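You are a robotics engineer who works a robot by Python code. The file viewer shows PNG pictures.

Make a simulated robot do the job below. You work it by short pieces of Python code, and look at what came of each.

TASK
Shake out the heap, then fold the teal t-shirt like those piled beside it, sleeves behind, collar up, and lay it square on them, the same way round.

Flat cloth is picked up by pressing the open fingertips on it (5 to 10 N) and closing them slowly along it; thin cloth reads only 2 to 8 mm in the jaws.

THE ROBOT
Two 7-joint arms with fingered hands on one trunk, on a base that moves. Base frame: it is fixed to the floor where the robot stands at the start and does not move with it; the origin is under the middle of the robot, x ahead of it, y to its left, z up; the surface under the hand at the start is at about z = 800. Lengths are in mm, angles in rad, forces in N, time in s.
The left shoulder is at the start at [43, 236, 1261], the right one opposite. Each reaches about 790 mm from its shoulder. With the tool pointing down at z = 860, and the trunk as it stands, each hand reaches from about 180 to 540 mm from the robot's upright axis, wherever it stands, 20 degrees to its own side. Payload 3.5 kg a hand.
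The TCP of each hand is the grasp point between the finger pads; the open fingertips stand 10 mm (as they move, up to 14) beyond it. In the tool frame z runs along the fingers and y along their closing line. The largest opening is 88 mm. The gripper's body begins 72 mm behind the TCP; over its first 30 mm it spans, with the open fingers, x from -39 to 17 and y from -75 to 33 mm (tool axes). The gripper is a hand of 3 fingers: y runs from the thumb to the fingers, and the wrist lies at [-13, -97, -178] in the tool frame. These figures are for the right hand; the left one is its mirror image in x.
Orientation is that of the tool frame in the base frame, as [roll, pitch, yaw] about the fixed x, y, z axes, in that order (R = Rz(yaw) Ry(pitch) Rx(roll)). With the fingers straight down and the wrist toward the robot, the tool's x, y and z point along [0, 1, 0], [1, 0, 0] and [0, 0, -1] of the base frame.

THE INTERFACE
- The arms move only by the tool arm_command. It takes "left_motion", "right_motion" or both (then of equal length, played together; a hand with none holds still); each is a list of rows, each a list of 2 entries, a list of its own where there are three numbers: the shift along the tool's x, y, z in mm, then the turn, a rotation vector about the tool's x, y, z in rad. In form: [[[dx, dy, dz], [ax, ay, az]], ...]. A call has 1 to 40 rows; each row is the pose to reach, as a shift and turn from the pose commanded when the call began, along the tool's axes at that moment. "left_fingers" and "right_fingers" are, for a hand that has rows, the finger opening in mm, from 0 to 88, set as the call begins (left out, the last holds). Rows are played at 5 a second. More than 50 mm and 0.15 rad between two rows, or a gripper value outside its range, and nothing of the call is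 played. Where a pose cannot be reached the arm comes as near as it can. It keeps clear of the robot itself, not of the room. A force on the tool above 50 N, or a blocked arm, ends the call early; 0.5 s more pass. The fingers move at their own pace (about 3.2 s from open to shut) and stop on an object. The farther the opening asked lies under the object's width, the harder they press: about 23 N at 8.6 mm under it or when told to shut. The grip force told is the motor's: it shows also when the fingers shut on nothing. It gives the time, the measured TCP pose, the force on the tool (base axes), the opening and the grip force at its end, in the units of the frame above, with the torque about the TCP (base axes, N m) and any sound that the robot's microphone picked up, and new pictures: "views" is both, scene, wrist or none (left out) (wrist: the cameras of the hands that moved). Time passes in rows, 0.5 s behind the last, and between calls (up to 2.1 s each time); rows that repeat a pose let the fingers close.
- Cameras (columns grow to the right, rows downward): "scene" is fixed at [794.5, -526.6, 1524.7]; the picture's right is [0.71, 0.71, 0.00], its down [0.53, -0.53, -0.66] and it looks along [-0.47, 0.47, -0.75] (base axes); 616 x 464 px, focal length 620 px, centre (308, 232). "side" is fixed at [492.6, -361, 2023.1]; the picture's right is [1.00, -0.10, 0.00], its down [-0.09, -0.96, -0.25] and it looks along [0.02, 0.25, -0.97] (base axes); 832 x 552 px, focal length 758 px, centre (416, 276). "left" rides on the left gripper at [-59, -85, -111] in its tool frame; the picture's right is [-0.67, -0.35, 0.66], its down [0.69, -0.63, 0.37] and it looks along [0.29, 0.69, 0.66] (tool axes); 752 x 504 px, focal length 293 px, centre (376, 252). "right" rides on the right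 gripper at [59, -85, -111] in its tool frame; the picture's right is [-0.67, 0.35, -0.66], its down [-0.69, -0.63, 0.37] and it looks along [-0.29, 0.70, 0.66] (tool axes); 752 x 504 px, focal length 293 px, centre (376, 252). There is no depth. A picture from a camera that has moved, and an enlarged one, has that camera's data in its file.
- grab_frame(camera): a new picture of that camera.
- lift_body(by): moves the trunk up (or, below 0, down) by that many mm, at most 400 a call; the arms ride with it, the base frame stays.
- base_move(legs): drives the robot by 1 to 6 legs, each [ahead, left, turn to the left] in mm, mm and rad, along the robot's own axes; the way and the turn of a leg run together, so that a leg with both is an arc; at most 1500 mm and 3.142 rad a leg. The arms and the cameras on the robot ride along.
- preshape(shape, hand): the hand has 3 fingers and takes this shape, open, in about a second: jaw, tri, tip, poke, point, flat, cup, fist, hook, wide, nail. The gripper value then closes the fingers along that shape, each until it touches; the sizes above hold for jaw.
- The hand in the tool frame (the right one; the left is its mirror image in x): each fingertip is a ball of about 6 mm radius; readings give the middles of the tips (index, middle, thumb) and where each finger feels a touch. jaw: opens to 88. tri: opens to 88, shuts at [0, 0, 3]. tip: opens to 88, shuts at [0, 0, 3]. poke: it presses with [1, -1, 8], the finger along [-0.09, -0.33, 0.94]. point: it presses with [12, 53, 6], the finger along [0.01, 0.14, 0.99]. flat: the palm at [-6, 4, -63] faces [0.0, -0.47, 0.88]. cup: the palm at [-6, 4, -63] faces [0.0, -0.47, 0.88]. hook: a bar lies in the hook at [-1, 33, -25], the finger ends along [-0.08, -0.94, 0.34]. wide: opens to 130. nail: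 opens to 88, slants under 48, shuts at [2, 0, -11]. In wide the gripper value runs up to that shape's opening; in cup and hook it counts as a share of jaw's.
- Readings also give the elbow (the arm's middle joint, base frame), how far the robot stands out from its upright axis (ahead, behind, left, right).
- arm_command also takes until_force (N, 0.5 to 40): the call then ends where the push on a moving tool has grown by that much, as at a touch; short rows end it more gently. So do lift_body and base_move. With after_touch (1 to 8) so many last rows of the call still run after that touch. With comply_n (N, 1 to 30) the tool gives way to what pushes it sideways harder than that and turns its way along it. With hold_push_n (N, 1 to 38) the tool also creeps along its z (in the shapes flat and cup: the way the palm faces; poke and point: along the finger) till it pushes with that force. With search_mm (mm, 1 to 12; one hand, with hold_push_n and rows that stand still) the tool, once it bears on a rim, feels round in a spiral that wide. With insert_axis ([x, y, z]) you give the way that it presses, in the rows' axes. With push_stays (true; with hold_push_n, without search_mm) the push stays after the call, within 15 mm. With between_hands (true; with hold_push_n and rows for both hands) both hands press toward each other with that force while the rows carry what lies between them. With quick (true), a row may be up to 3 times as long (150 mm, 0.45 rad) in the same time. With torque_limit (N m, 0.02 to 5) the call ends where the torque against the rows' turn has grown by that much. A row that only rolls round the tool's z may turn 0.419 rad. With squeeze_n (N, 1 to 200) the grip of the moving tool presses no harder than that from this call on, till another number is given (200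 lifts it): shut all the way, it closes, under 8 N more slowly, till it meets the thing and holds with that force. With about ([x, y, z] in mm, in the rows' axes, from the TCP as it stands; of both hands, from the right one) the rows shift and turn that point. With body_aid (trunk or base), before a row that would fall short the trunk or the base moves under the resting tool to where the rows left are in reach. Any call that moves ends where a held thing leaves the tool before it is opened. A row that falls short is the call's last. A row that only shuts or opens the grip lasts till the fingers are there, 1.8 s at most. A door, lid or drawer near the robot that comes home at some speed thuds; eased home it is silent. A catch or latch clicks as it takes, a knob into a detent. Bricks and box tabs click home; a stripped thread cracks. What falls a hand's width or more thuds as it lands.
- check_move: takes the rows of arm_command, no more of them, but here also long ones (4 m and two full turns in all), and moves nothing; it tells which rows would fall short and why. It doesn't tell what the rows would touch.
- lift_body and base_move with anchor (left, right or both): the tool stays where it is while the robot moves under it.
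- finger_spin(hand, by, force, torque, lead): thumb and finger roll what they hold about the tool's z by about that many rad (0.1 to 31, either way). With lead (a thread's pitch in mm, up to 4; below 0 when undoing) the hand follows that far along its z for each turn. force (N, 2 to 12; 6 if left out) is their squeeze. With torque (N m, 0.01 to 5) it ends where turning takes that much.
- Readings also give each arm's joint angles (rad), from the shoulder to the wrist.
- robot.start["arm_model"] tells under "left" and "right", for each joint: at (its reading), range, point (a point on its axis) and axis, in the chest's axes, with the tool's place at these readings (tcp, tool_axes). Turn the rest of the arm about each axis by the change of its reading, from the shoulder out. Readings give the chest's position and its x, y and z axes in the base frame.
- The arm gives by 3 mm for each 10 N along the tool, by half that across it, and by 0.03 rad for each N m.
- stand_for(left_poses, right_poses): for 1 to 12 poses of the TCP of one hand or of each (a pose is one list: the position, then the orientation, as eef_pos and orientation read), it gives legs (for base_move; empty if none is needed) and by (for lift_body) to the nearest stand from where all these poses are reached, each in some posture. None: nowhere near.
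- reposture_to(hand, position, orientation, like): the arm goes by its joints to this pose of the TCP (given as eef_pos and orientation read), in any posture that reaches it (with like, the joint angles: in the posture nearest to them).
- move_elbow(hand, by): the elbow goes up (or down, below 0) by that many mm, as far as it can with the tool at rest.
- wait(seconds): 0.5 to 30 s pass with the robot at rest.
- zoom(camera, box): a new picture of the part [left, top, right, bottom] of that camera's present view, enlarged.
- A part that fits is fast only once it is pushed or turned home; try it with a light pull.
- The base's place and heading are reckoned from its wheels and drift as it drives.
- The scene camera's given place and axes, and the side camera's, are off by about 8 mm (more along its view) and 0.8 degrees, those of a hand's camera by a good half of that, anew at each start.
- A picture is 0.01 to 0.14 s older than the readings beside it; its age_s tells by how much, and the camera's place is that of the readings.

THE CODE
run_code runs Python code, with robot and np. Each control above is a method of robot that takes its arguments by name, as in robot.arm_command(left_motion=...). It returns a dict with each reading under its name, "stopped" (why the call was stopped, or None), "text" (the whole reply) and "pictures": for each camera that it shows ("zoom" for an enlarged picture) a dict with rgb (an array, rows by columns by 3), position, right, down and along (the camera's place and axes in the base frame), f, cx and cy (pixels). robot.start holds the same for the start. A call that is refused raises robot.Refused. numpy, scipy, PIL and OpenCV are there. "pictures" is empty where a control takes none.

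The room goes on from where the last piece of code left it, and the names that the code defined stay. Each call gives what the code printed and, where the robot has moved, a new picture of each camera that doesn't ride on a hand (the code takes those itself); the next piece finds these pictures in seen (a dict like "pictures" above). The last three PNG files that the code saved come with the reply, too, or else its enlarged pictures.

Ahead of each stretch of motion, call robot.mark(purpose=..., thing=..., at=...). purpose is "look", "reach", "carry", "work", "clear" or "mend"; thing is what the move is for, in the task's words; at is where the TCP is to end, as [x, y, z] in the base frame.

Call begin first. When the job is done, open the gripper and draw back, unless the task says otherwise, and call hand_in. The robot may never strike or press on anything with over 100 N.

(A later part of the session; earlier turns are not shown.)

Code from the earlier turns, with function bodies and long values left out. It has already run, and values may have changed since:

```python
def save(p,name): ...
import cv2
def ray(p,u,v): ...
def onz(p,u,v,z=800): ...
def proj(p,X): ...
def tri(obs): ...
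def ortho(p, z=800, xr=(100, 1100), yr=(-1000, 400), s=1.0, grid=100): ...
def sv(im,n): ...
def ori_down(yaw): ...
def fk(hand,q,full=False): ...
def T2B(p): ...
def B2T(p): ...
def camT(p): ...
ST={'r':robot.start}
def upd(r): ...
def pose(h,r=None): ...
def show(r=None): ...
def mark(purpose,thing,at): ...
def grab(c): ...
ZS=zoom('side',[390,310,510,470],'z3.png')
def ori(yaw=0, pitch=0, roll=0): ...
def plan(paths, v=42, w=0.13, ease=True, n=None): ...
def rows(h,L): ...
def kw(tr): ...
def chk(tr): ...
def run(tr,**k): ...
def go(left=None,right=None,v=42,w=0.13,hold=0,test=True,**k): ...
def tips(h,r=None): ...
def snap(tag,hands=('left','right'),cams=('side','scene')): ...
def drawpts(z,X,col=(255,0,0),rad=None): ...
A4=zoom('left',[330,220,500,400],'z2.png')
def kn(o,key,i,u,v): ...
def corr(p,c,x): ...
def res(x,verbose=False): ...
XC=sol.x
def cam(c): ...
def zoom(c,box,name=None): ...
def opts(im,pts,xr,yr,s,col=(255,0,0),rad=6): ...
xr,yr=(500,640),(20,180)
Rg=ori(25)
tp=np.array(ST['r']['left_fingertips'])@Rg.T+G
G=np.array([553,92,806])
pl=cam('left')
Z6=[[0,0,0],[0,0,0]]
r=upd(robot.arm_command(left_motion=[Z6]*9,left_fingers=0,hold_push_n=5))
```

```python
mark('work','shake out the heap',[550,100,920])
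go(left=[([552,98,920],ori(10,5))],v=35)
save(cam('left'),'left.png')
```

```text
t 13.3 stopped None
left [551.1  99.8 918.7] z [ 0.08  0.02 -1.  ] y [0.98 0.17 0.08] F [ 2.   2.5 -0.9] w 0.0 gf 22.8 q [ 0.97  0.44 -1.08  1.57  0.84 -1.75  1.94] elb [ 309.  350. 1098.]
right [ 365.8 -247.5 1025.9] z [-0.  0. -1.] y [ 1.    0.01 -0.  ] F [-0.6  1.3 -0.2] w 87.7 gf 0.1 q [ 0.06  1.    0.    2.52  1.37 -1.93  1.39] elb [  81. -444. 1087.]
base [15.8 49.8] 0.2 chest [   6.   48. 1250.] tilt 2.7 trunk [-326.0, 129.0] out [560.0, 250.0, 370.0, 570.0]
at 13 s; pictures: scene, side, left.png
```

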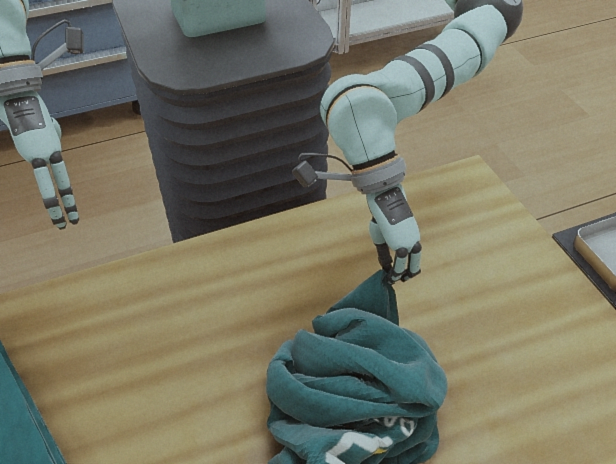

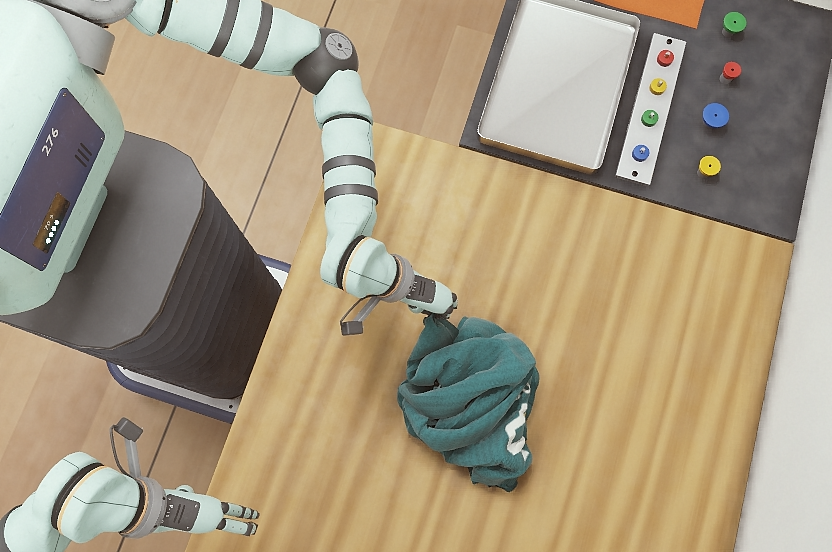

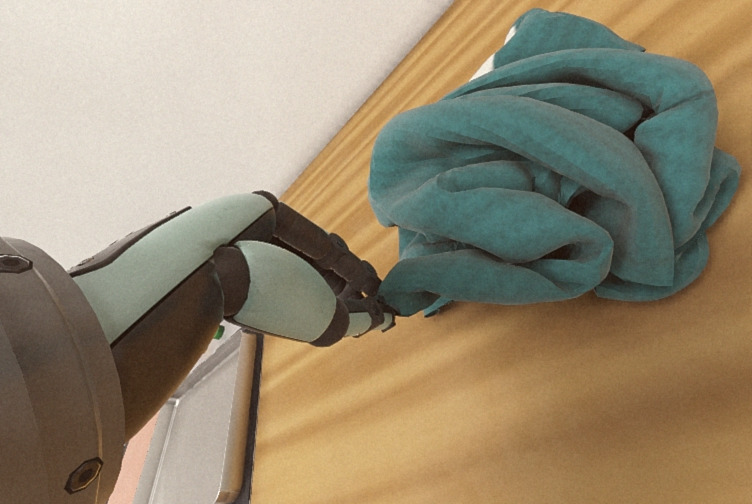

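```python
mark('work','shake out the heap',[560,90,1620])
go(left=[([560,95,1250],ori(0,20)),([560,90,1620],ori(-15,55))],right=[([380,-245,1080],ori(25,10)),([400,-240,1150],ori(55,30))],v=45)
save(cam('left'),'left.png'); save(cam('right'),'right.png')
```

```text
t 17.9 stopped None
left [ 556.9   88.  1620.2] z [ 0.79 -0.21 -0.57] y [ 0.55 -0.15  0.82] F [ 0.5  0.1 -2.9] w 0.0 gf 23.6 q [ 1.94  0.6  -0.44  1.36  1.07 -1.64  1.11] elb [ 331.  317. 1410.]
right [ 398.7 -239.2 1151.7] z [ 0.29  0.41 -0.86] y [0.5  0.71 0.5 ] F [-1.7  0.8 -0.7] w 87.7 gf 0.0 q [ 0.13  0.86  0.46  2.17  2.2  -1.57  0.  ] elb [  98. -426. 1067.]
base [15.8 49.8] 0.2 chest [   6.   48. 1250.] tilt 2.7 trunk [-326.0, 129.0] out [550.0, 250.0, 340.0, 550.0]
at 18 s; pictures: scene, side, left.png, right.png
```

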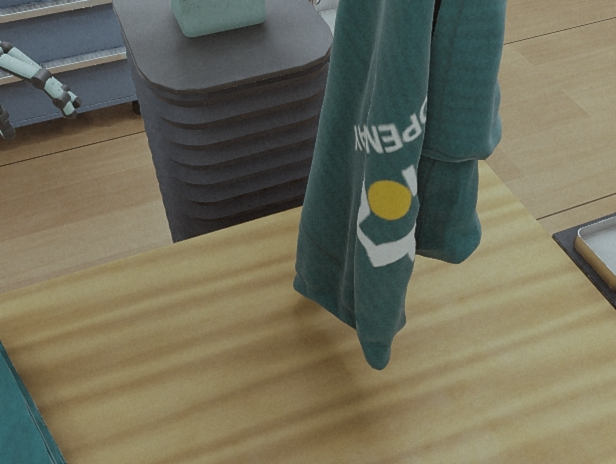

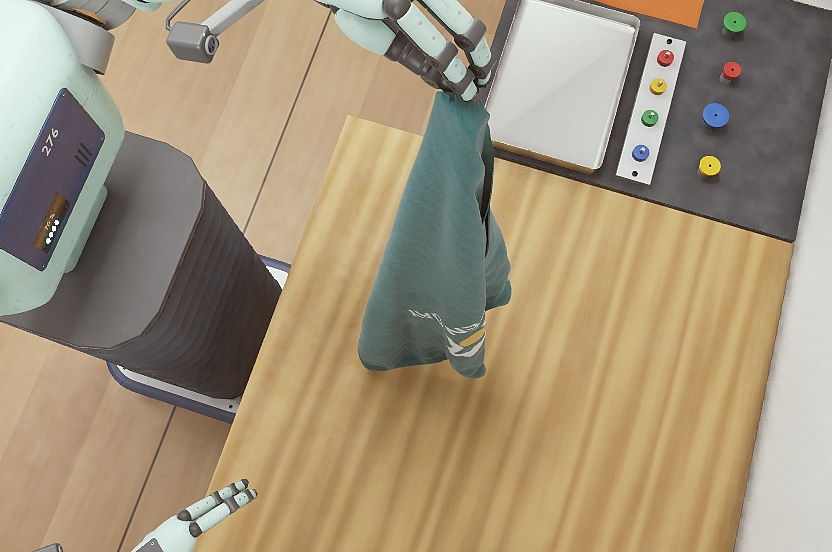

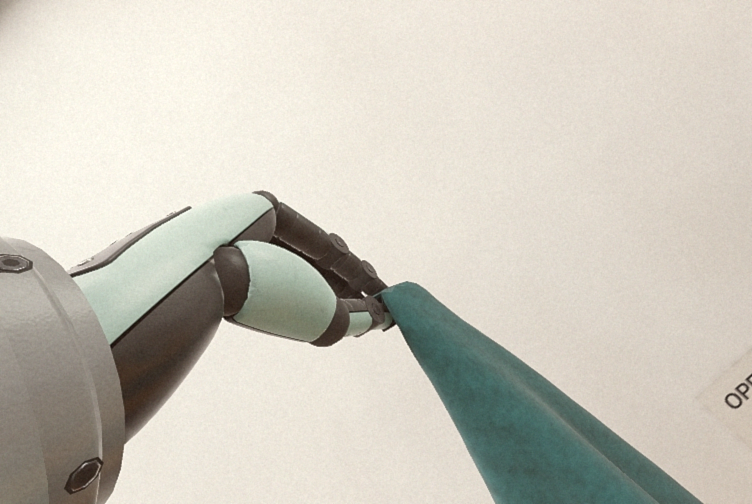

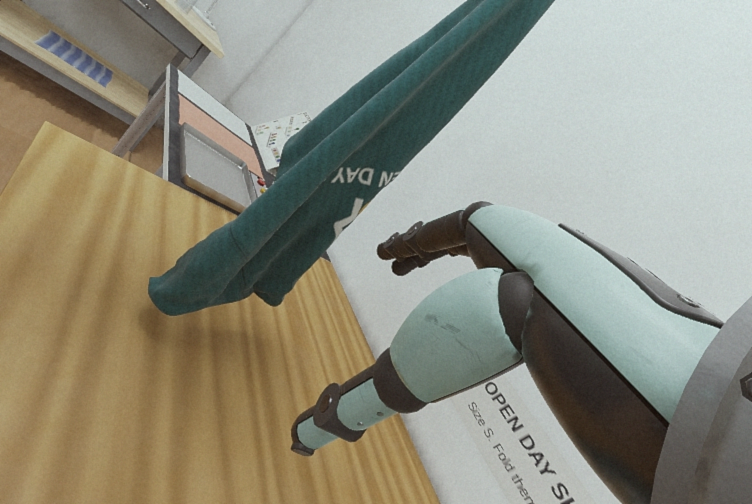

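```python
B1=zoom('scene',[280,0,520,380],'z1.png')
B2=zoom('side',[340,70,540,390],'z2.png')
B3=zoom('right',[130,0,560,330],'z3.png')
```

```text
at 21 s; pictures: z1.png, z2.png, z3.png
```

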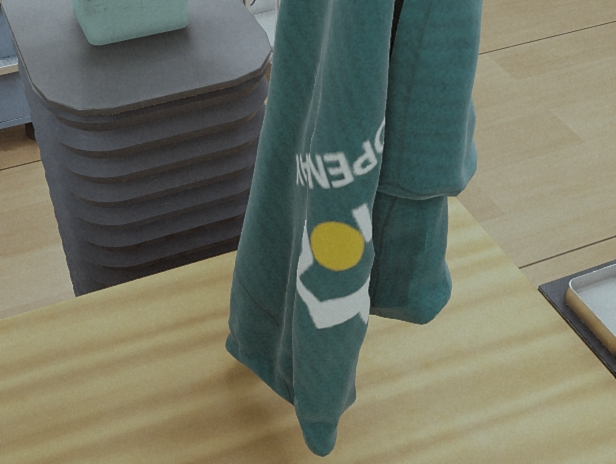

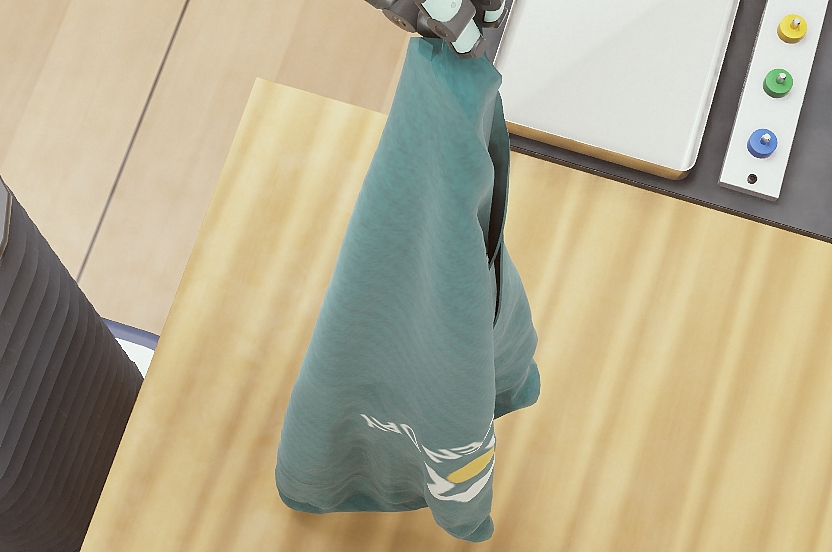

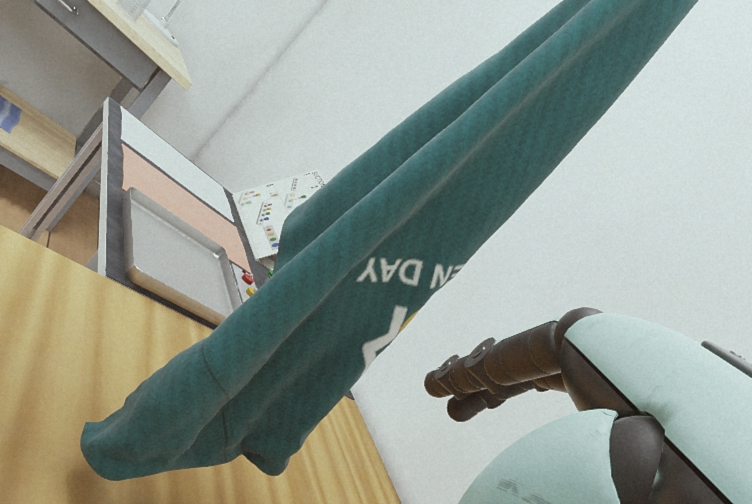

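```python
B4=zoom('scene',[370,0,520,170],'z1.png')
B5=zoom('side',[445,140,535,320],'z2.png')
sc=cam('scene'); sd=cam('side'); rc=cam('right')
for z in [1300,1250,1200,1150,1100,1050,1000]:
    print(z,proj(sc,[610,100,z])[0].round(),proj(sd,[610,100,z])[0].round(),proj(rc,[610,100,z])[0].round())
print('near sleeve',tri([(B1,226,347),(B3,83,425)]))
print('low tip',tri([(B1,320,455),(B3,275,475),(B2,478,541)]))
```

```text
1300 [485.  16.] [500. 248.] [422. 115.]
1250 [471.  75.] [495. 261.] [399. 137.]
1200 [459. 125.] [490. 274.] [376. 159.]
1150 [449. 168.] [487. 285.] [355. 179.]
1100 [440. 206.] [483. 295.] [335. 198.]
1050 [432. 240.] [480. 304.] [315. 217.]
1000 [425. 269.] [477. 312.] [296. 235.]
near sleeve (array([455.1437549 ,  21.1525638 , 854.78514819]), [np.float64(24.200379803527934), np.float64(24.200379803527817)])
low tip (array([645.64684832,  23.39404939, 882.62154979]), [np.float64(6.236666558035426), np.float64(3.8260657369315947), np.float64(5.3911998593473465)])
at 24 s; pictures: z1.png, z2.png
```

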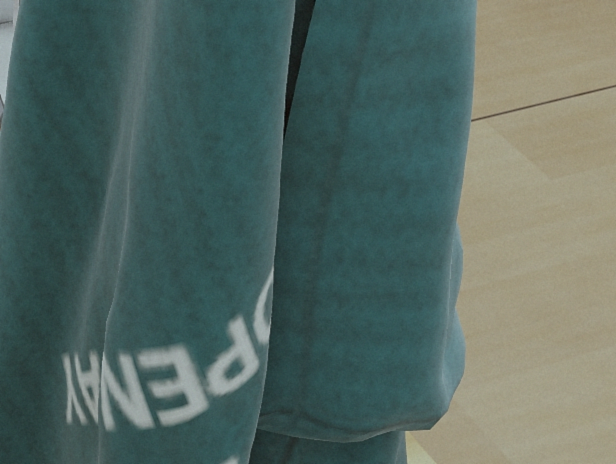

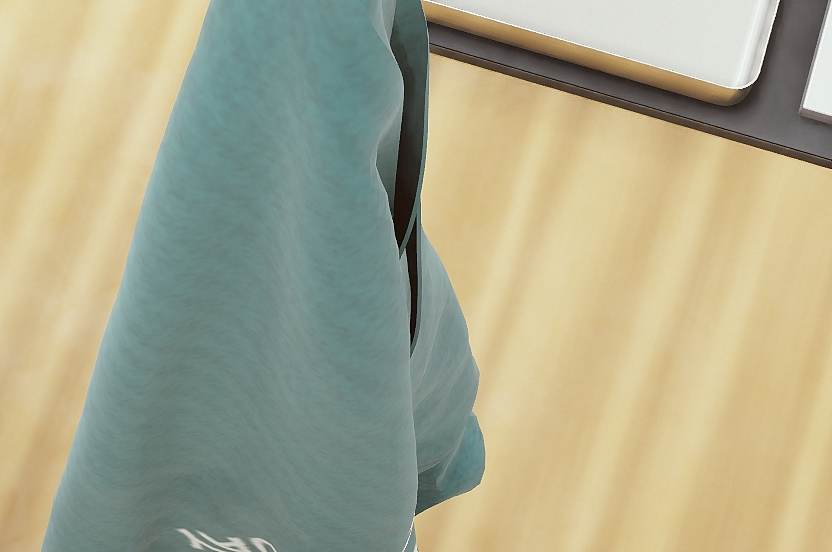

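```python
def epi(a,u,v,b,zs,im=None):
    im=np.ascontiguousarray(np.asarray(b['rgb']).astype(np.uint8)) if im is None else im
    for z in zs:
        X=onz(a,u,v,z); q=proj(b,X)[0]
        cv2.circle(im,(int(q[0]),int(q[1])),2,(255,0,0),-1); cv2.putText(im,'%d'%z,(int(q[0])+3,int(q[1])),0,0.35,(255,255,0),1)
    return im
im=None
for uv in [(432,429),(260,420),(465,360)]:
    im=epi(B4,*uv,B5,range(1120,1240,20),im)
    print(uv,[onz(B4,*uv,z).round() for z in (1140,1160,1180,1200)])
sv(im,'z1.png')
im=None
for uv in [(432,429),(260,420),(465,360)]:
    im=epi(B4,*uv,B3,range(1120,1240,20),im)
sv(im,'z2.png')
```

```text
(432, 429) [array([ 603.,  152., 1140.]), array([ 620.,  135., 1160.]), array([ 638.,  118., 1180.]), array([ 655.,  102., 1200.])]
(260, 420) [array([ 576.,   98., 1140.]), array([ 595.,   84., 1160.]), array([ 614.,   70., 1180.]), array([ 633.,   56., 1200.])]
(465, 360) [array([ 575.,  184., 1140.]), array([ 594.,  165., 1160.]), array([ 613.,  147., 1180.]), array([ 632.,  129., 1200.])]
at 24 s; pictures: z1.png, z2.png
```

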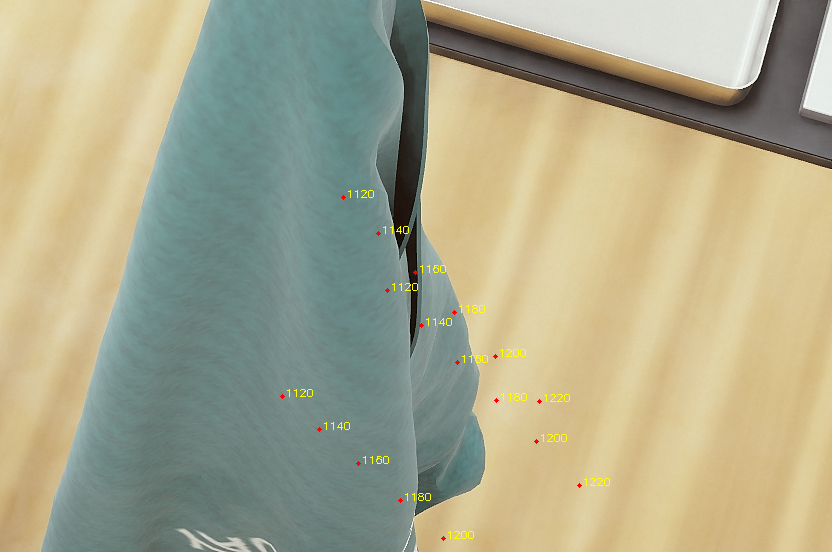

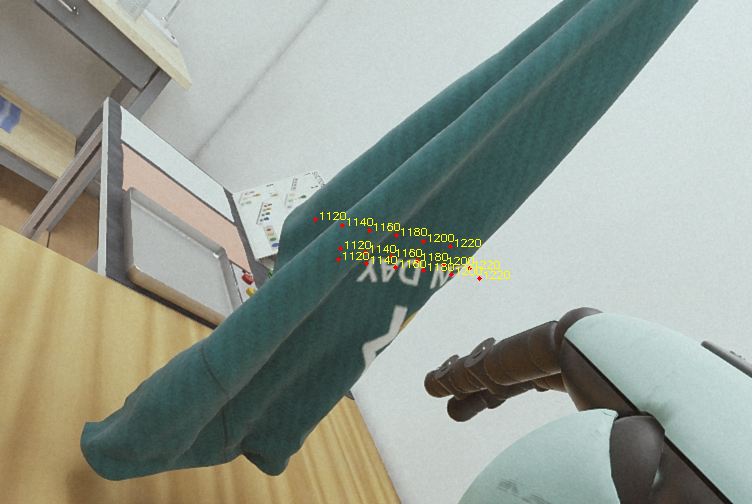

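```python
for P in [(557,88,1620),(500,50,1620),(450,50,1620),(450,50,1580)]:
    for yaw in [-70,-90,-110,-130]:
        for pit in [55,70]:
            print(P,yaw,pit,chk(plan({'left':[(P,ori(yaw,pit))]}))[:150])
```

```text
(557, 88, 1620) -70 55 every row is in reach
(557, 88, 1620) -70 70 every row is in reach
(557, 88, 1620) -90 55 left hand would fall short: row 11, 12 (row 11: the arm is stretched; short by 2.0 mm and 0.14 rad; the last pose is in reach with the trunk moved by 
(557, 88, 1620) -90 70 every row is in reach
(557, 88, 1620) -110 55 left hand would fall short: row 10, 11, 12, 13, 14 (row 10: the arm is stretched; short by 1.0 mm and 0.105 rad; no clear posture reaches the last pos
(557, 88, 1620) -110 70 left hand would fall short: row 11, 12, 13, 14 (row 11: the arm is stretched; short by 1.0 mm and 0.087 rad; no clear posture reaches the last pose fr
(557, 88, 1620) -130 55 left hand would fall short: row 10, 11, 12, 13, 14, 15, 16, 17 (row 10: the arm is stretched; short by 1.0 mm and 0.087 rad; no clear posture reaches 
(557, 88, 1620) -130 70 left hand would fall short: row 11, 12, 13, 14, 15, 16, 17 (row 11: the arm is stretched; short by 1.0 mm and 0.087 rad; no clear posture reaches the 
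(500, 50, 1620) -70 55 every row is in reach
(500, 50, 1620) -70 70 every row is in reach
(500, 50, 1620) -90 55 every row is in reach
(500, 50, 1620) -90 70 every row is in reach
(500, 50, 1620) -110 55 left hand would fall short: row 12, 13, 14 (row 12: the arm is stretched; short by 5.0 mm and 0.14 rad; no clear posture reaches the last pose from he
(500, 50, 1620) -110 70 left hand would fall short: row 13, 14 (row 13: the arm is stretched; short by 2.0 mm and 0.07 rad; the last pose is in reach with the trunk moved by 
(500, 50, 1620) -130 55 left hand would fall short: row 12, 13, 14, 15, 16, 17 (row 12: the arm is stretched; short by 4.0 mm and 0.157 rad; no clear posture reaches the last
(500, 50, 1620) -130 70 left hand would fall short: row 13, 14, 15, 16, 17 (row 13: the arm is stretched; short by 3.0 mm and 0.105 rad; no clear posture reaches the last pos
(450, 50, 1620) -70 55 every row is in reach
(450, 50, 1620) -70 70 every row is in reach
(450, 50, 1620) -90 55 every row is in reach
(450, 50, 1620) -90 70 every row is in reach
(450, 50, 1620) -110 55 every row is in reach
(450, 50, 1620) -110 70 every row is in reach
(450, 50, 1620) -130 55 left hand would fall short: row 13, 14, 15, 16, 17 (row 13: the arm is stretched; short by 4.0 mm and 0.07 rad; no clear posture reaches the last pose
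(450, 50, 1620) -130 70 left hand would fall short: row 15, 16, 17 (row 15: the arm is stretched; short by 5.0 mm and 0.087 rad; the last pose is in reach with the trunk move
(450, 50, 1580) -70 55 every row is in reach
(450, 50, 1580) -70 70 every row is in reach
(450, 50, 1580) -90 55 every row is in reach
(450, 50, 1580) -90 70 every row is in reach
(450, 50, 1580) -110 55 every row is in reach
(450, 50, 1580) -110 70 every row is in reach
(450, 50, 1580) -130 55 left hand would fall short: row 15, 16, 17 (row 15: the arm is stretched; short by 8.0 mm and 0.157 rad; the last pose is in reach with the trunk move
(450, 50, 1580) -130 70 left hand would fall short: row 17 (row 17: the arm is stretched; short by 2.0 mm and 0.07 rad; the last pose is in reach with the trunk moved by 50.0
at 24 s; pictures: scene, side
```

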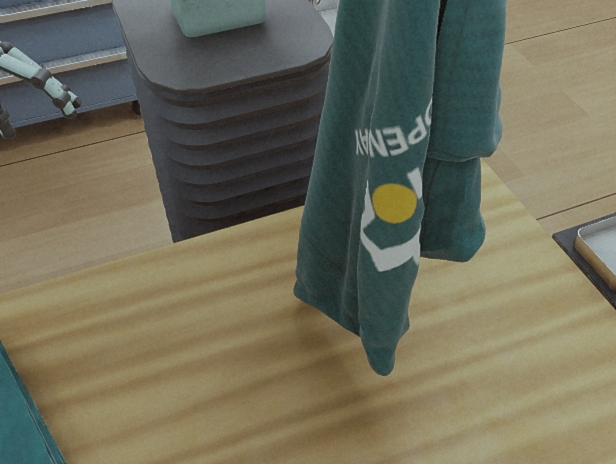

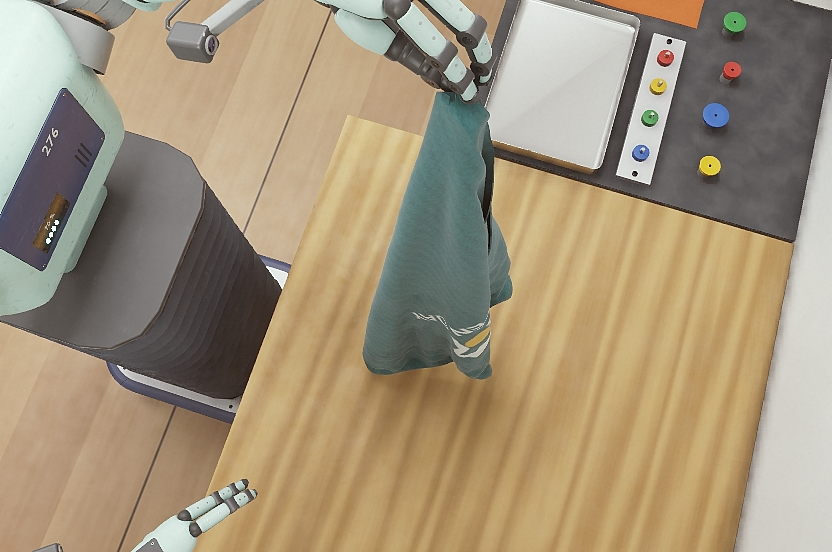

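```python
mark('work','turn the t-shirt to the other hand',[455,100,1615])
go(left=[([455,100,1615],ori(-115,55))],right=[([400,-220,1160],ori(70,45))],w=0.12)
r=upd(robot.wait(seconds=2))
save(cam('right'),'right.png')
```

```text
NOT MOVED: left hand would fall short: row 15, 16 (row 15: the arm is stretched; short by 6.0 mm and 0.105 rad; the last pose is in reach with the trunk moved by 50.0 mm; with body_aid the robot looks for a place from which the rows are in reach)
at 26 s; pictures: scene, side, right.png
```

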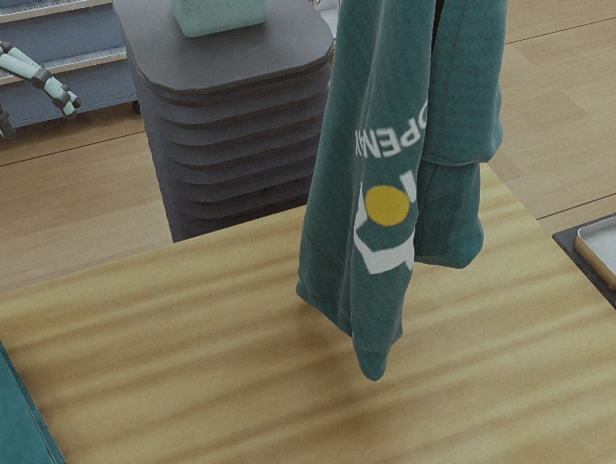

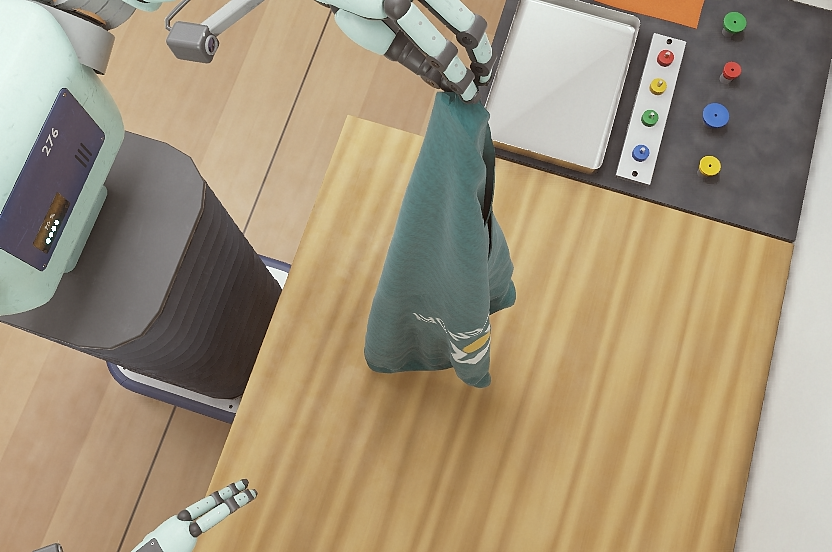

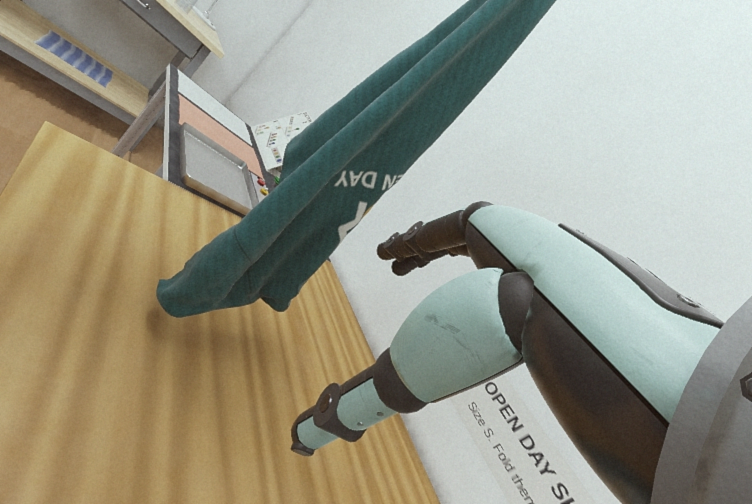

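```python
def go(left=None,right=None,v=42,w=0.13,hold=0,test=True,n=None,**k):
    tr=plan({h:x for h,x in [('left',left),('right',right)] if x},v,w,n=n)
    for h in tr: tr[h]+= [tr[h][-1]]*hold
    if test:
        c=chk(tr)
        if 'fall short' in c: raise RuntimeError('NOT MOVED: '+c)
    r=run(tr,**k); show(); return r
mark('work','turn the t-shirt to the other hand',[445,60,1610])
go(left=[([445,60,1610],ori(-112,55))],right=[([390,-230,1160],ori(70,45))],w=0.12)
save(cam('right'),'right.png')
```

```text
t 29.3 stopped None
left [ 446.1   60.8 1609.3] z [-0.3  -0.76 -0.57] y [-0.22 -0.53  0.82] F [ 1.8  3.5 -5.4] w 0.0 gf 22.4 q [ 2.12  0.41  0.14  0.28  2.72 -2.15 -0.01] elb [ 309.  263. 1450.]
right [ 390.6 -229.3 1159.6] z [ 0.24  0.66 -0.71] y [0.25 0.67 0.7 ] F [-2.   0.4 -0.7] w 87.7 gf 0.0 q [ 0.17  0.74  0.47  2.01  2.54 -1.67 -0.26] elb [ 110. -401. 1040.]
base [15.8 49.8] 0.2 chest [   7.   48. 1250.] tilt 2.8 trunk [-326.0, 129.0] out [560.0, 250.0, 300.0, 530.0]
at 29 s; pictures: scene, side, right.png
```

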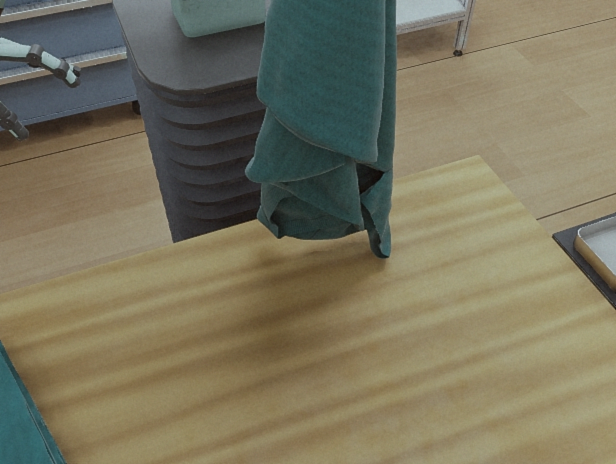

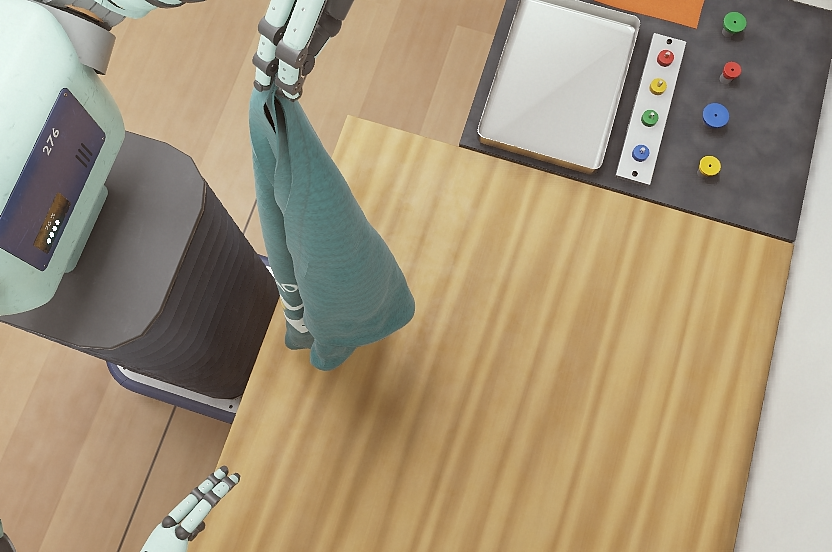

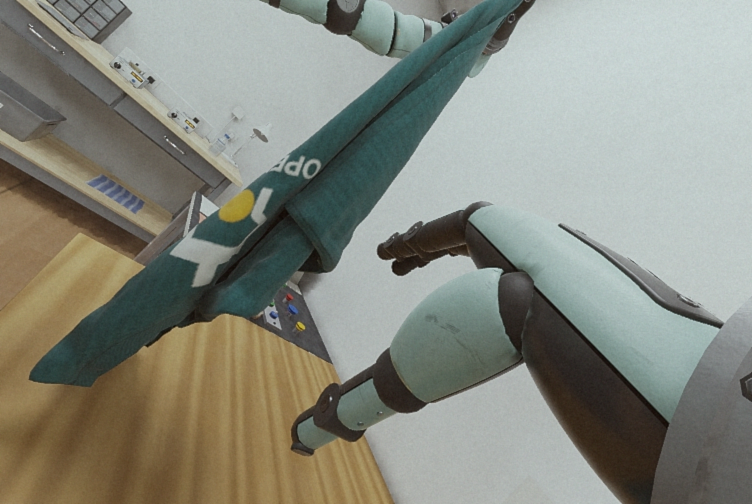

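```python
B1=zoom('scene',[220,20,420,220],'z1.png')
B2=zoom('side',[250,230,440,380],'z2.png')
B3=zoom('right',[220,150,390,300],'z3.png')
```

```text
at 31 s; pictures: z1.png, z2.png, z3.png
```

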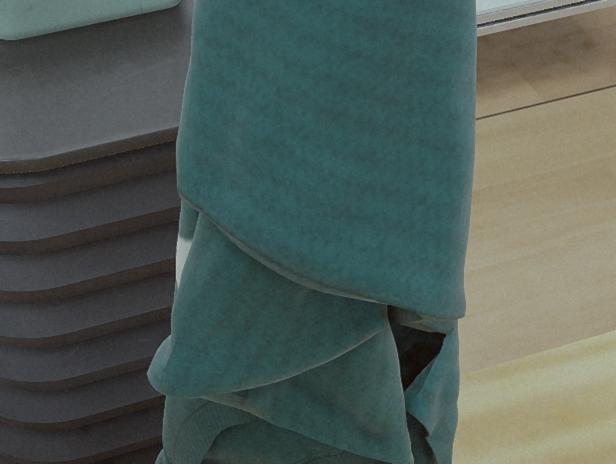

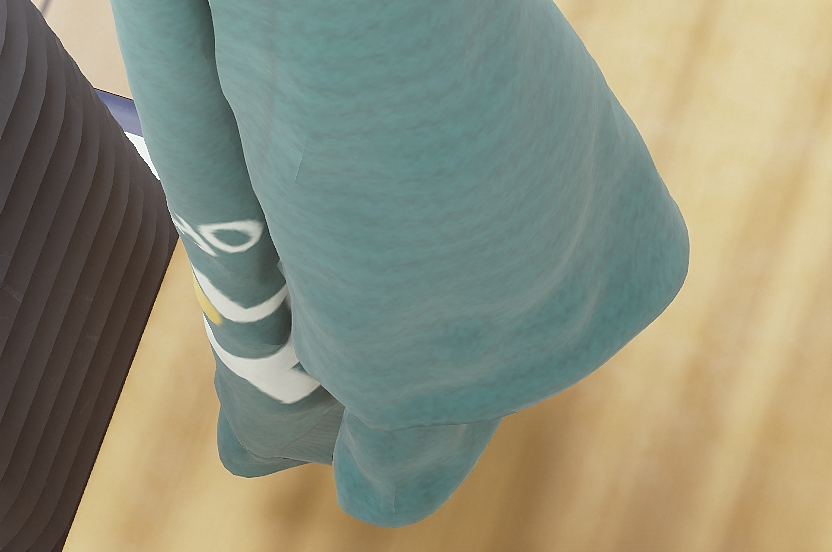

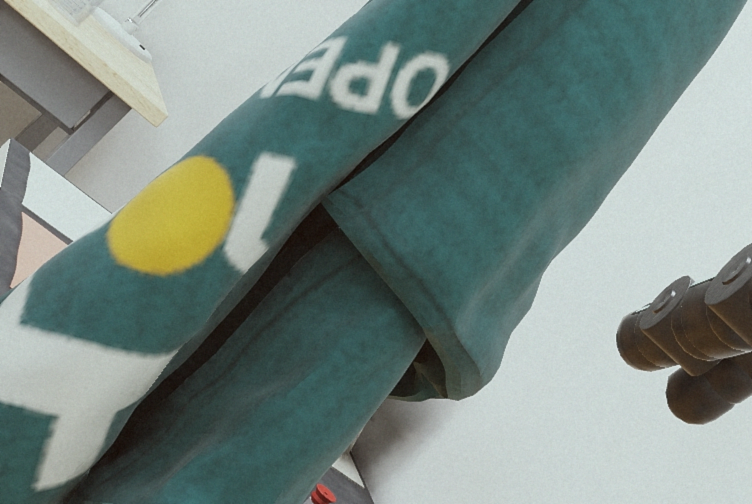

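```python
def epi2(a,u,v,b,ds,im=None):
    im=np.ascontiguousarray(np.asarray(b['rgb']).astype(np.uint8)) if im is None else im
    for d in ds:
        X=np.array(a['position'])+ray(a,u,v)*d; q=proj(b,X)[0]
        cv2.circle(im,(int(q[0]),int(q[1])),2,(255,0,0),-1); cv2.putText(im,'%d'%d,(int(q[0])+3,int(q[1])),0,0.35,(255,255,0),1)
    return im
def at(a,u,v,d): return np.array(a['position'])+ray(a,u,v)*d
i1=i2=None
for uv in [(322,198),(400,300),(465,395)]:
    i1=epi2(B3,*uv,B1,range(300,480,20),i1); i2=epi2(B3,*uv,B2,range(300,480,20),i2)
    print(uv,[at(B3,*uv,d).round() for d in (340,360,380,400,420)])
sv(i1,'z1.png'); sv(i2,'z2.png')
print('O',tri([(B3,420,83),(B2,232,236)]))
```

```text
(322, 198) [array([ 403.,  -14., 1156.]), array([ 410.,    4., 1155.]), array([ 417.,   23., 1153.]), array([ 423.,   42., 1151.]), array([ 430.,   61., 1150.])]
(400, 300) [array([ 441.,  -31., 1150.]), array([ 450.,  -13., 1148.]), array([ 459.,    4., 1146.]), array([ 468.,   22., 1144.]), array([ 477.,   40., 1142.])]
(465, 395) [array([ 473.,  -51., 1142.]), array([ 484.,  -34., 1140.]), array([ 495.,  -18., 1137.]), array([ 5.060e+02, -1.000e+00,  1.135e+03]), array([ 517.,   15., 1132.])]
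O (array([ 408.19075431,   10.27548811, 1206.8829912 ]), [np.float64(0.8055247135290748), np.float64(0.8055247135291591)])
at 31 s; pictures: z1.png, z2.png
```

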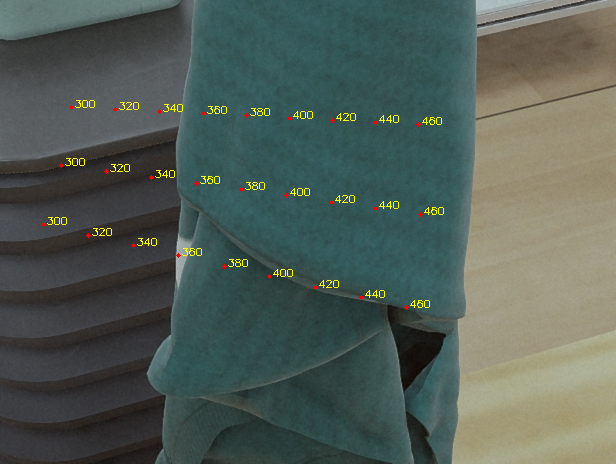

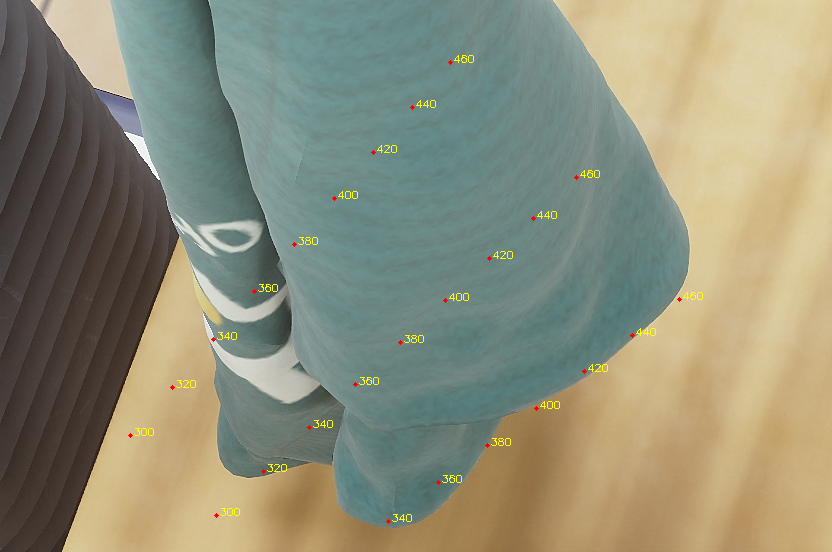

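```python
mark('work','let the second hem corner hang clear',[455,-25,1380])
go(left=[([515,150,1570],ori(-100,55)),([520,140,1440],ori(-95,55)),([455,-25,1380],ori(-95,55))],
   right=[([375,-240,1110],ori(65,43)),([365,-250,1060],ori(60,41)),([355,-260,1010],ori(55,40))],v=32)
save(cam('right'),'right.png')
```

```text
Traceback (most recent call last):
  File "code30", line 3, in <module>
    go(left=[([515,150,1570],ori(-100,55)),([520,140,1440],ori(-95,55)),([455,-25,1380],ori(-95,55))],
    ~~^^^^^^^^^^^^^^^^^^^^^^^^^^^^^^^^^^^^^^^^^^^^^^^^^^^^^^^^^^^^^^^^^^^^^^^^^^^^^^^^^^^^^^^^^^^^^^^^
  File "code27", line 7, in go
    if 'fall short' in c: raise RuntimeError('NOT MOVED: '+c)
                          ^^^^^^^^^^^^^^^^^^^^^^^^^^^^^^^^^^^
RuntimeError: NOT MOVED: left hand would fall short: row 1, 2, 3, 4 (row 1: the arm is stretched; short by 7.0 mm and 0.017 rad; another posture of the arm reaches the last pose; with body_aid the robot looks for a place from which the rows are in reach)
at 31 s; pictures: scene, side
```

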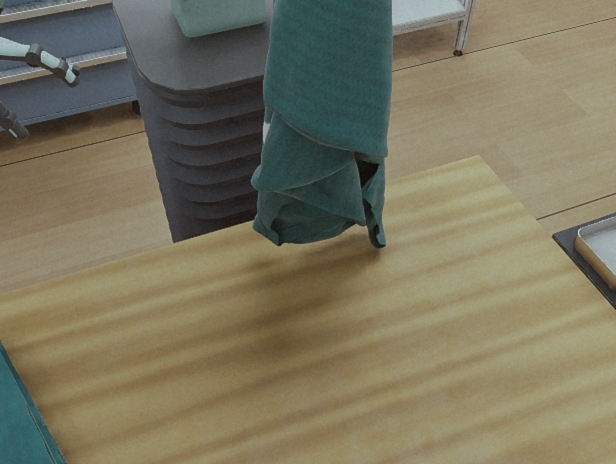

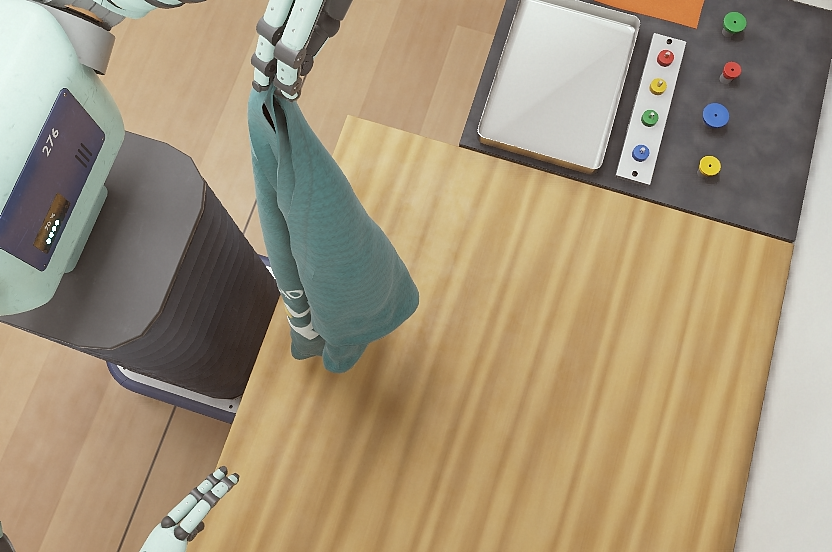

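```python
Lp=[([480,140,1565],ori(-95,55)),([505,140,1440],ori(-90,55)),([450,-30,1380],ori(-90,55))]
Rp=[([375,-240,1110],ori(65,43)),([365,-250,1060],ori(60,41)),([355,-260,1010],ori(55,40))]
mark('work','let the second hem corner hang clear',Lp[-1][0])
go(left=Lp,right=Rp,v=32)
save(cam('right'),'right.png')
```

```text
t 34.7 stopped None
left [ 448.1  -30.6 1380.2] z [ 0.   -0.82 -0.57] y [ 0.   -0.57  0.82] F [ 2.9  1.9 -1.3] w 0.0 gf 22.8 q [ 1.21  0.23 -0.13  1.67  1.95 -1.33  0.06] elb [ 349.  285. 1164.]
right [ 354.8 -259.7 1010. ] z [ 0.37  0.54 -0.76] y [0.43 0.62 0.65] F [-1.8  0.2 -0.7] w 87.7 gf 0.0 q [-0.15  0.39  0.56  2.04  2.27 -1.72 -0.52] elb [   8. -321.  979.]
base [15.8 49.8] 0.2 chest [   6.   48. 1250.] tilt 2.7 trunk [-326.0, 129.0] out [490.0, 250.0, 300.0, 520.0]
at 35 s; pictures: scene, side, right.png
```

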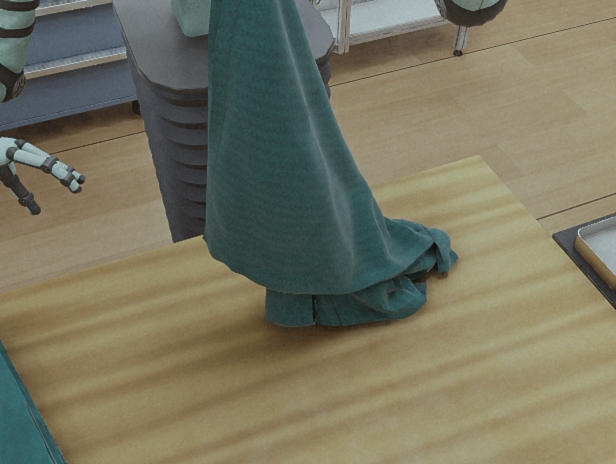

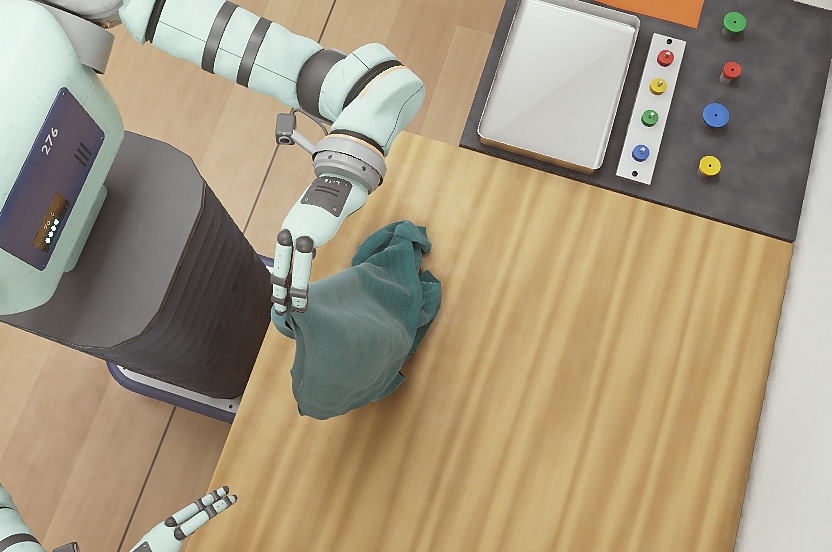

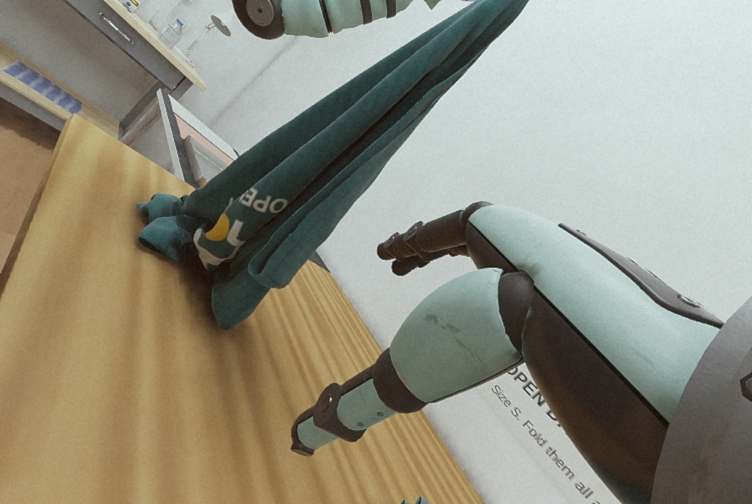

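```python
B1=zoom('scene',[180,190,340,310],'z1.png')
B2=zoom('side',[265,330,410,430],'z2.png')
B3=zoom('right',[200,210,330,320],'z3.png')
```

```text
at 37 s; pictures: z1.png, z2.png, z3.png
```

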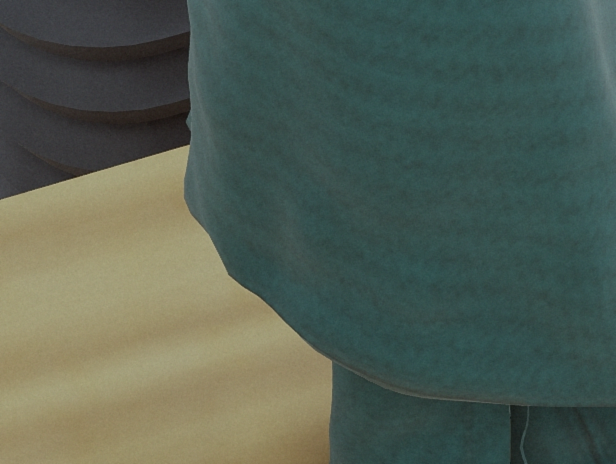

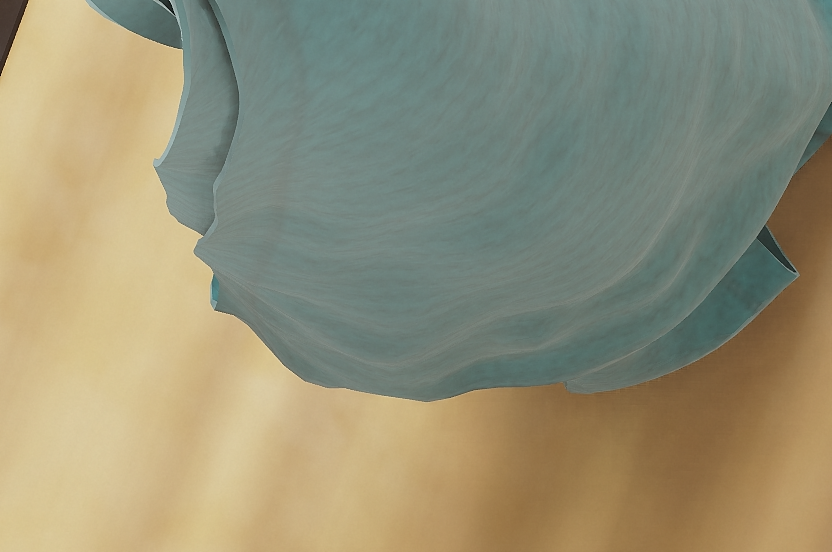

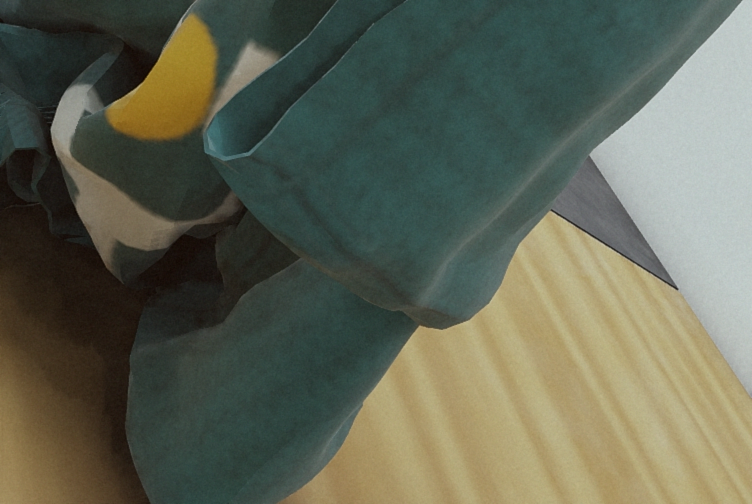

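```python
print(tri([(B3,207,152),(B2,214,308)]))
i1=i2=None
for uv in [(207,152),(300,255),(430,326),(370,25),(300,35)]:
    i1=epi2(B3,*uv,B1,range(280,460,20),i1); i2=epi2(B3,*uv,B2,range(280,460,20),i2)
    print(uv,[at(B3,*uv,d).round() for d in (320,340,360,380,400)])
sv(i1,'z1.png'); sv(i2,'z2.png')
```

```text
(array([396.60743175, -63.45171287, 924.89404817]), [np.float64(2.3103838903437186), np.float64(2.310383890343594)])
(207, 152) [array([386., -76., 931.]), array([396., -60., 924.]), array([406., -44., 917.]), array([415., -28., 910.]), array([425., -12., 903.])]
(300, 255) [array([409., -93., 928.]), array([420., -78., 920.]), array([431., -63., 913.]), array([442., -48., 906.]), array([454., -33., 899.])]
(430, 326) [array([ 434., -111.,  934.]), array([447., -97., 927.]), array([460., -83., 921.]), array([472., -69., 914.]), array([485., -55., 907.])]
(370, 25) [array([397., -68., 972.]), array([407., -52., 968.]), array([418., -35., 963.]), array([428., -19., 959.]), array([438.,  -2., 955.])]
(300, 35) [array([388., -66., 961.]), array([398., -49., 956.]), array([408., -33., 951.]), array([418., -16., 946.]), array([427.,   1., 940.])]
at 37 s; pictures: z1.png, z2.png
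```

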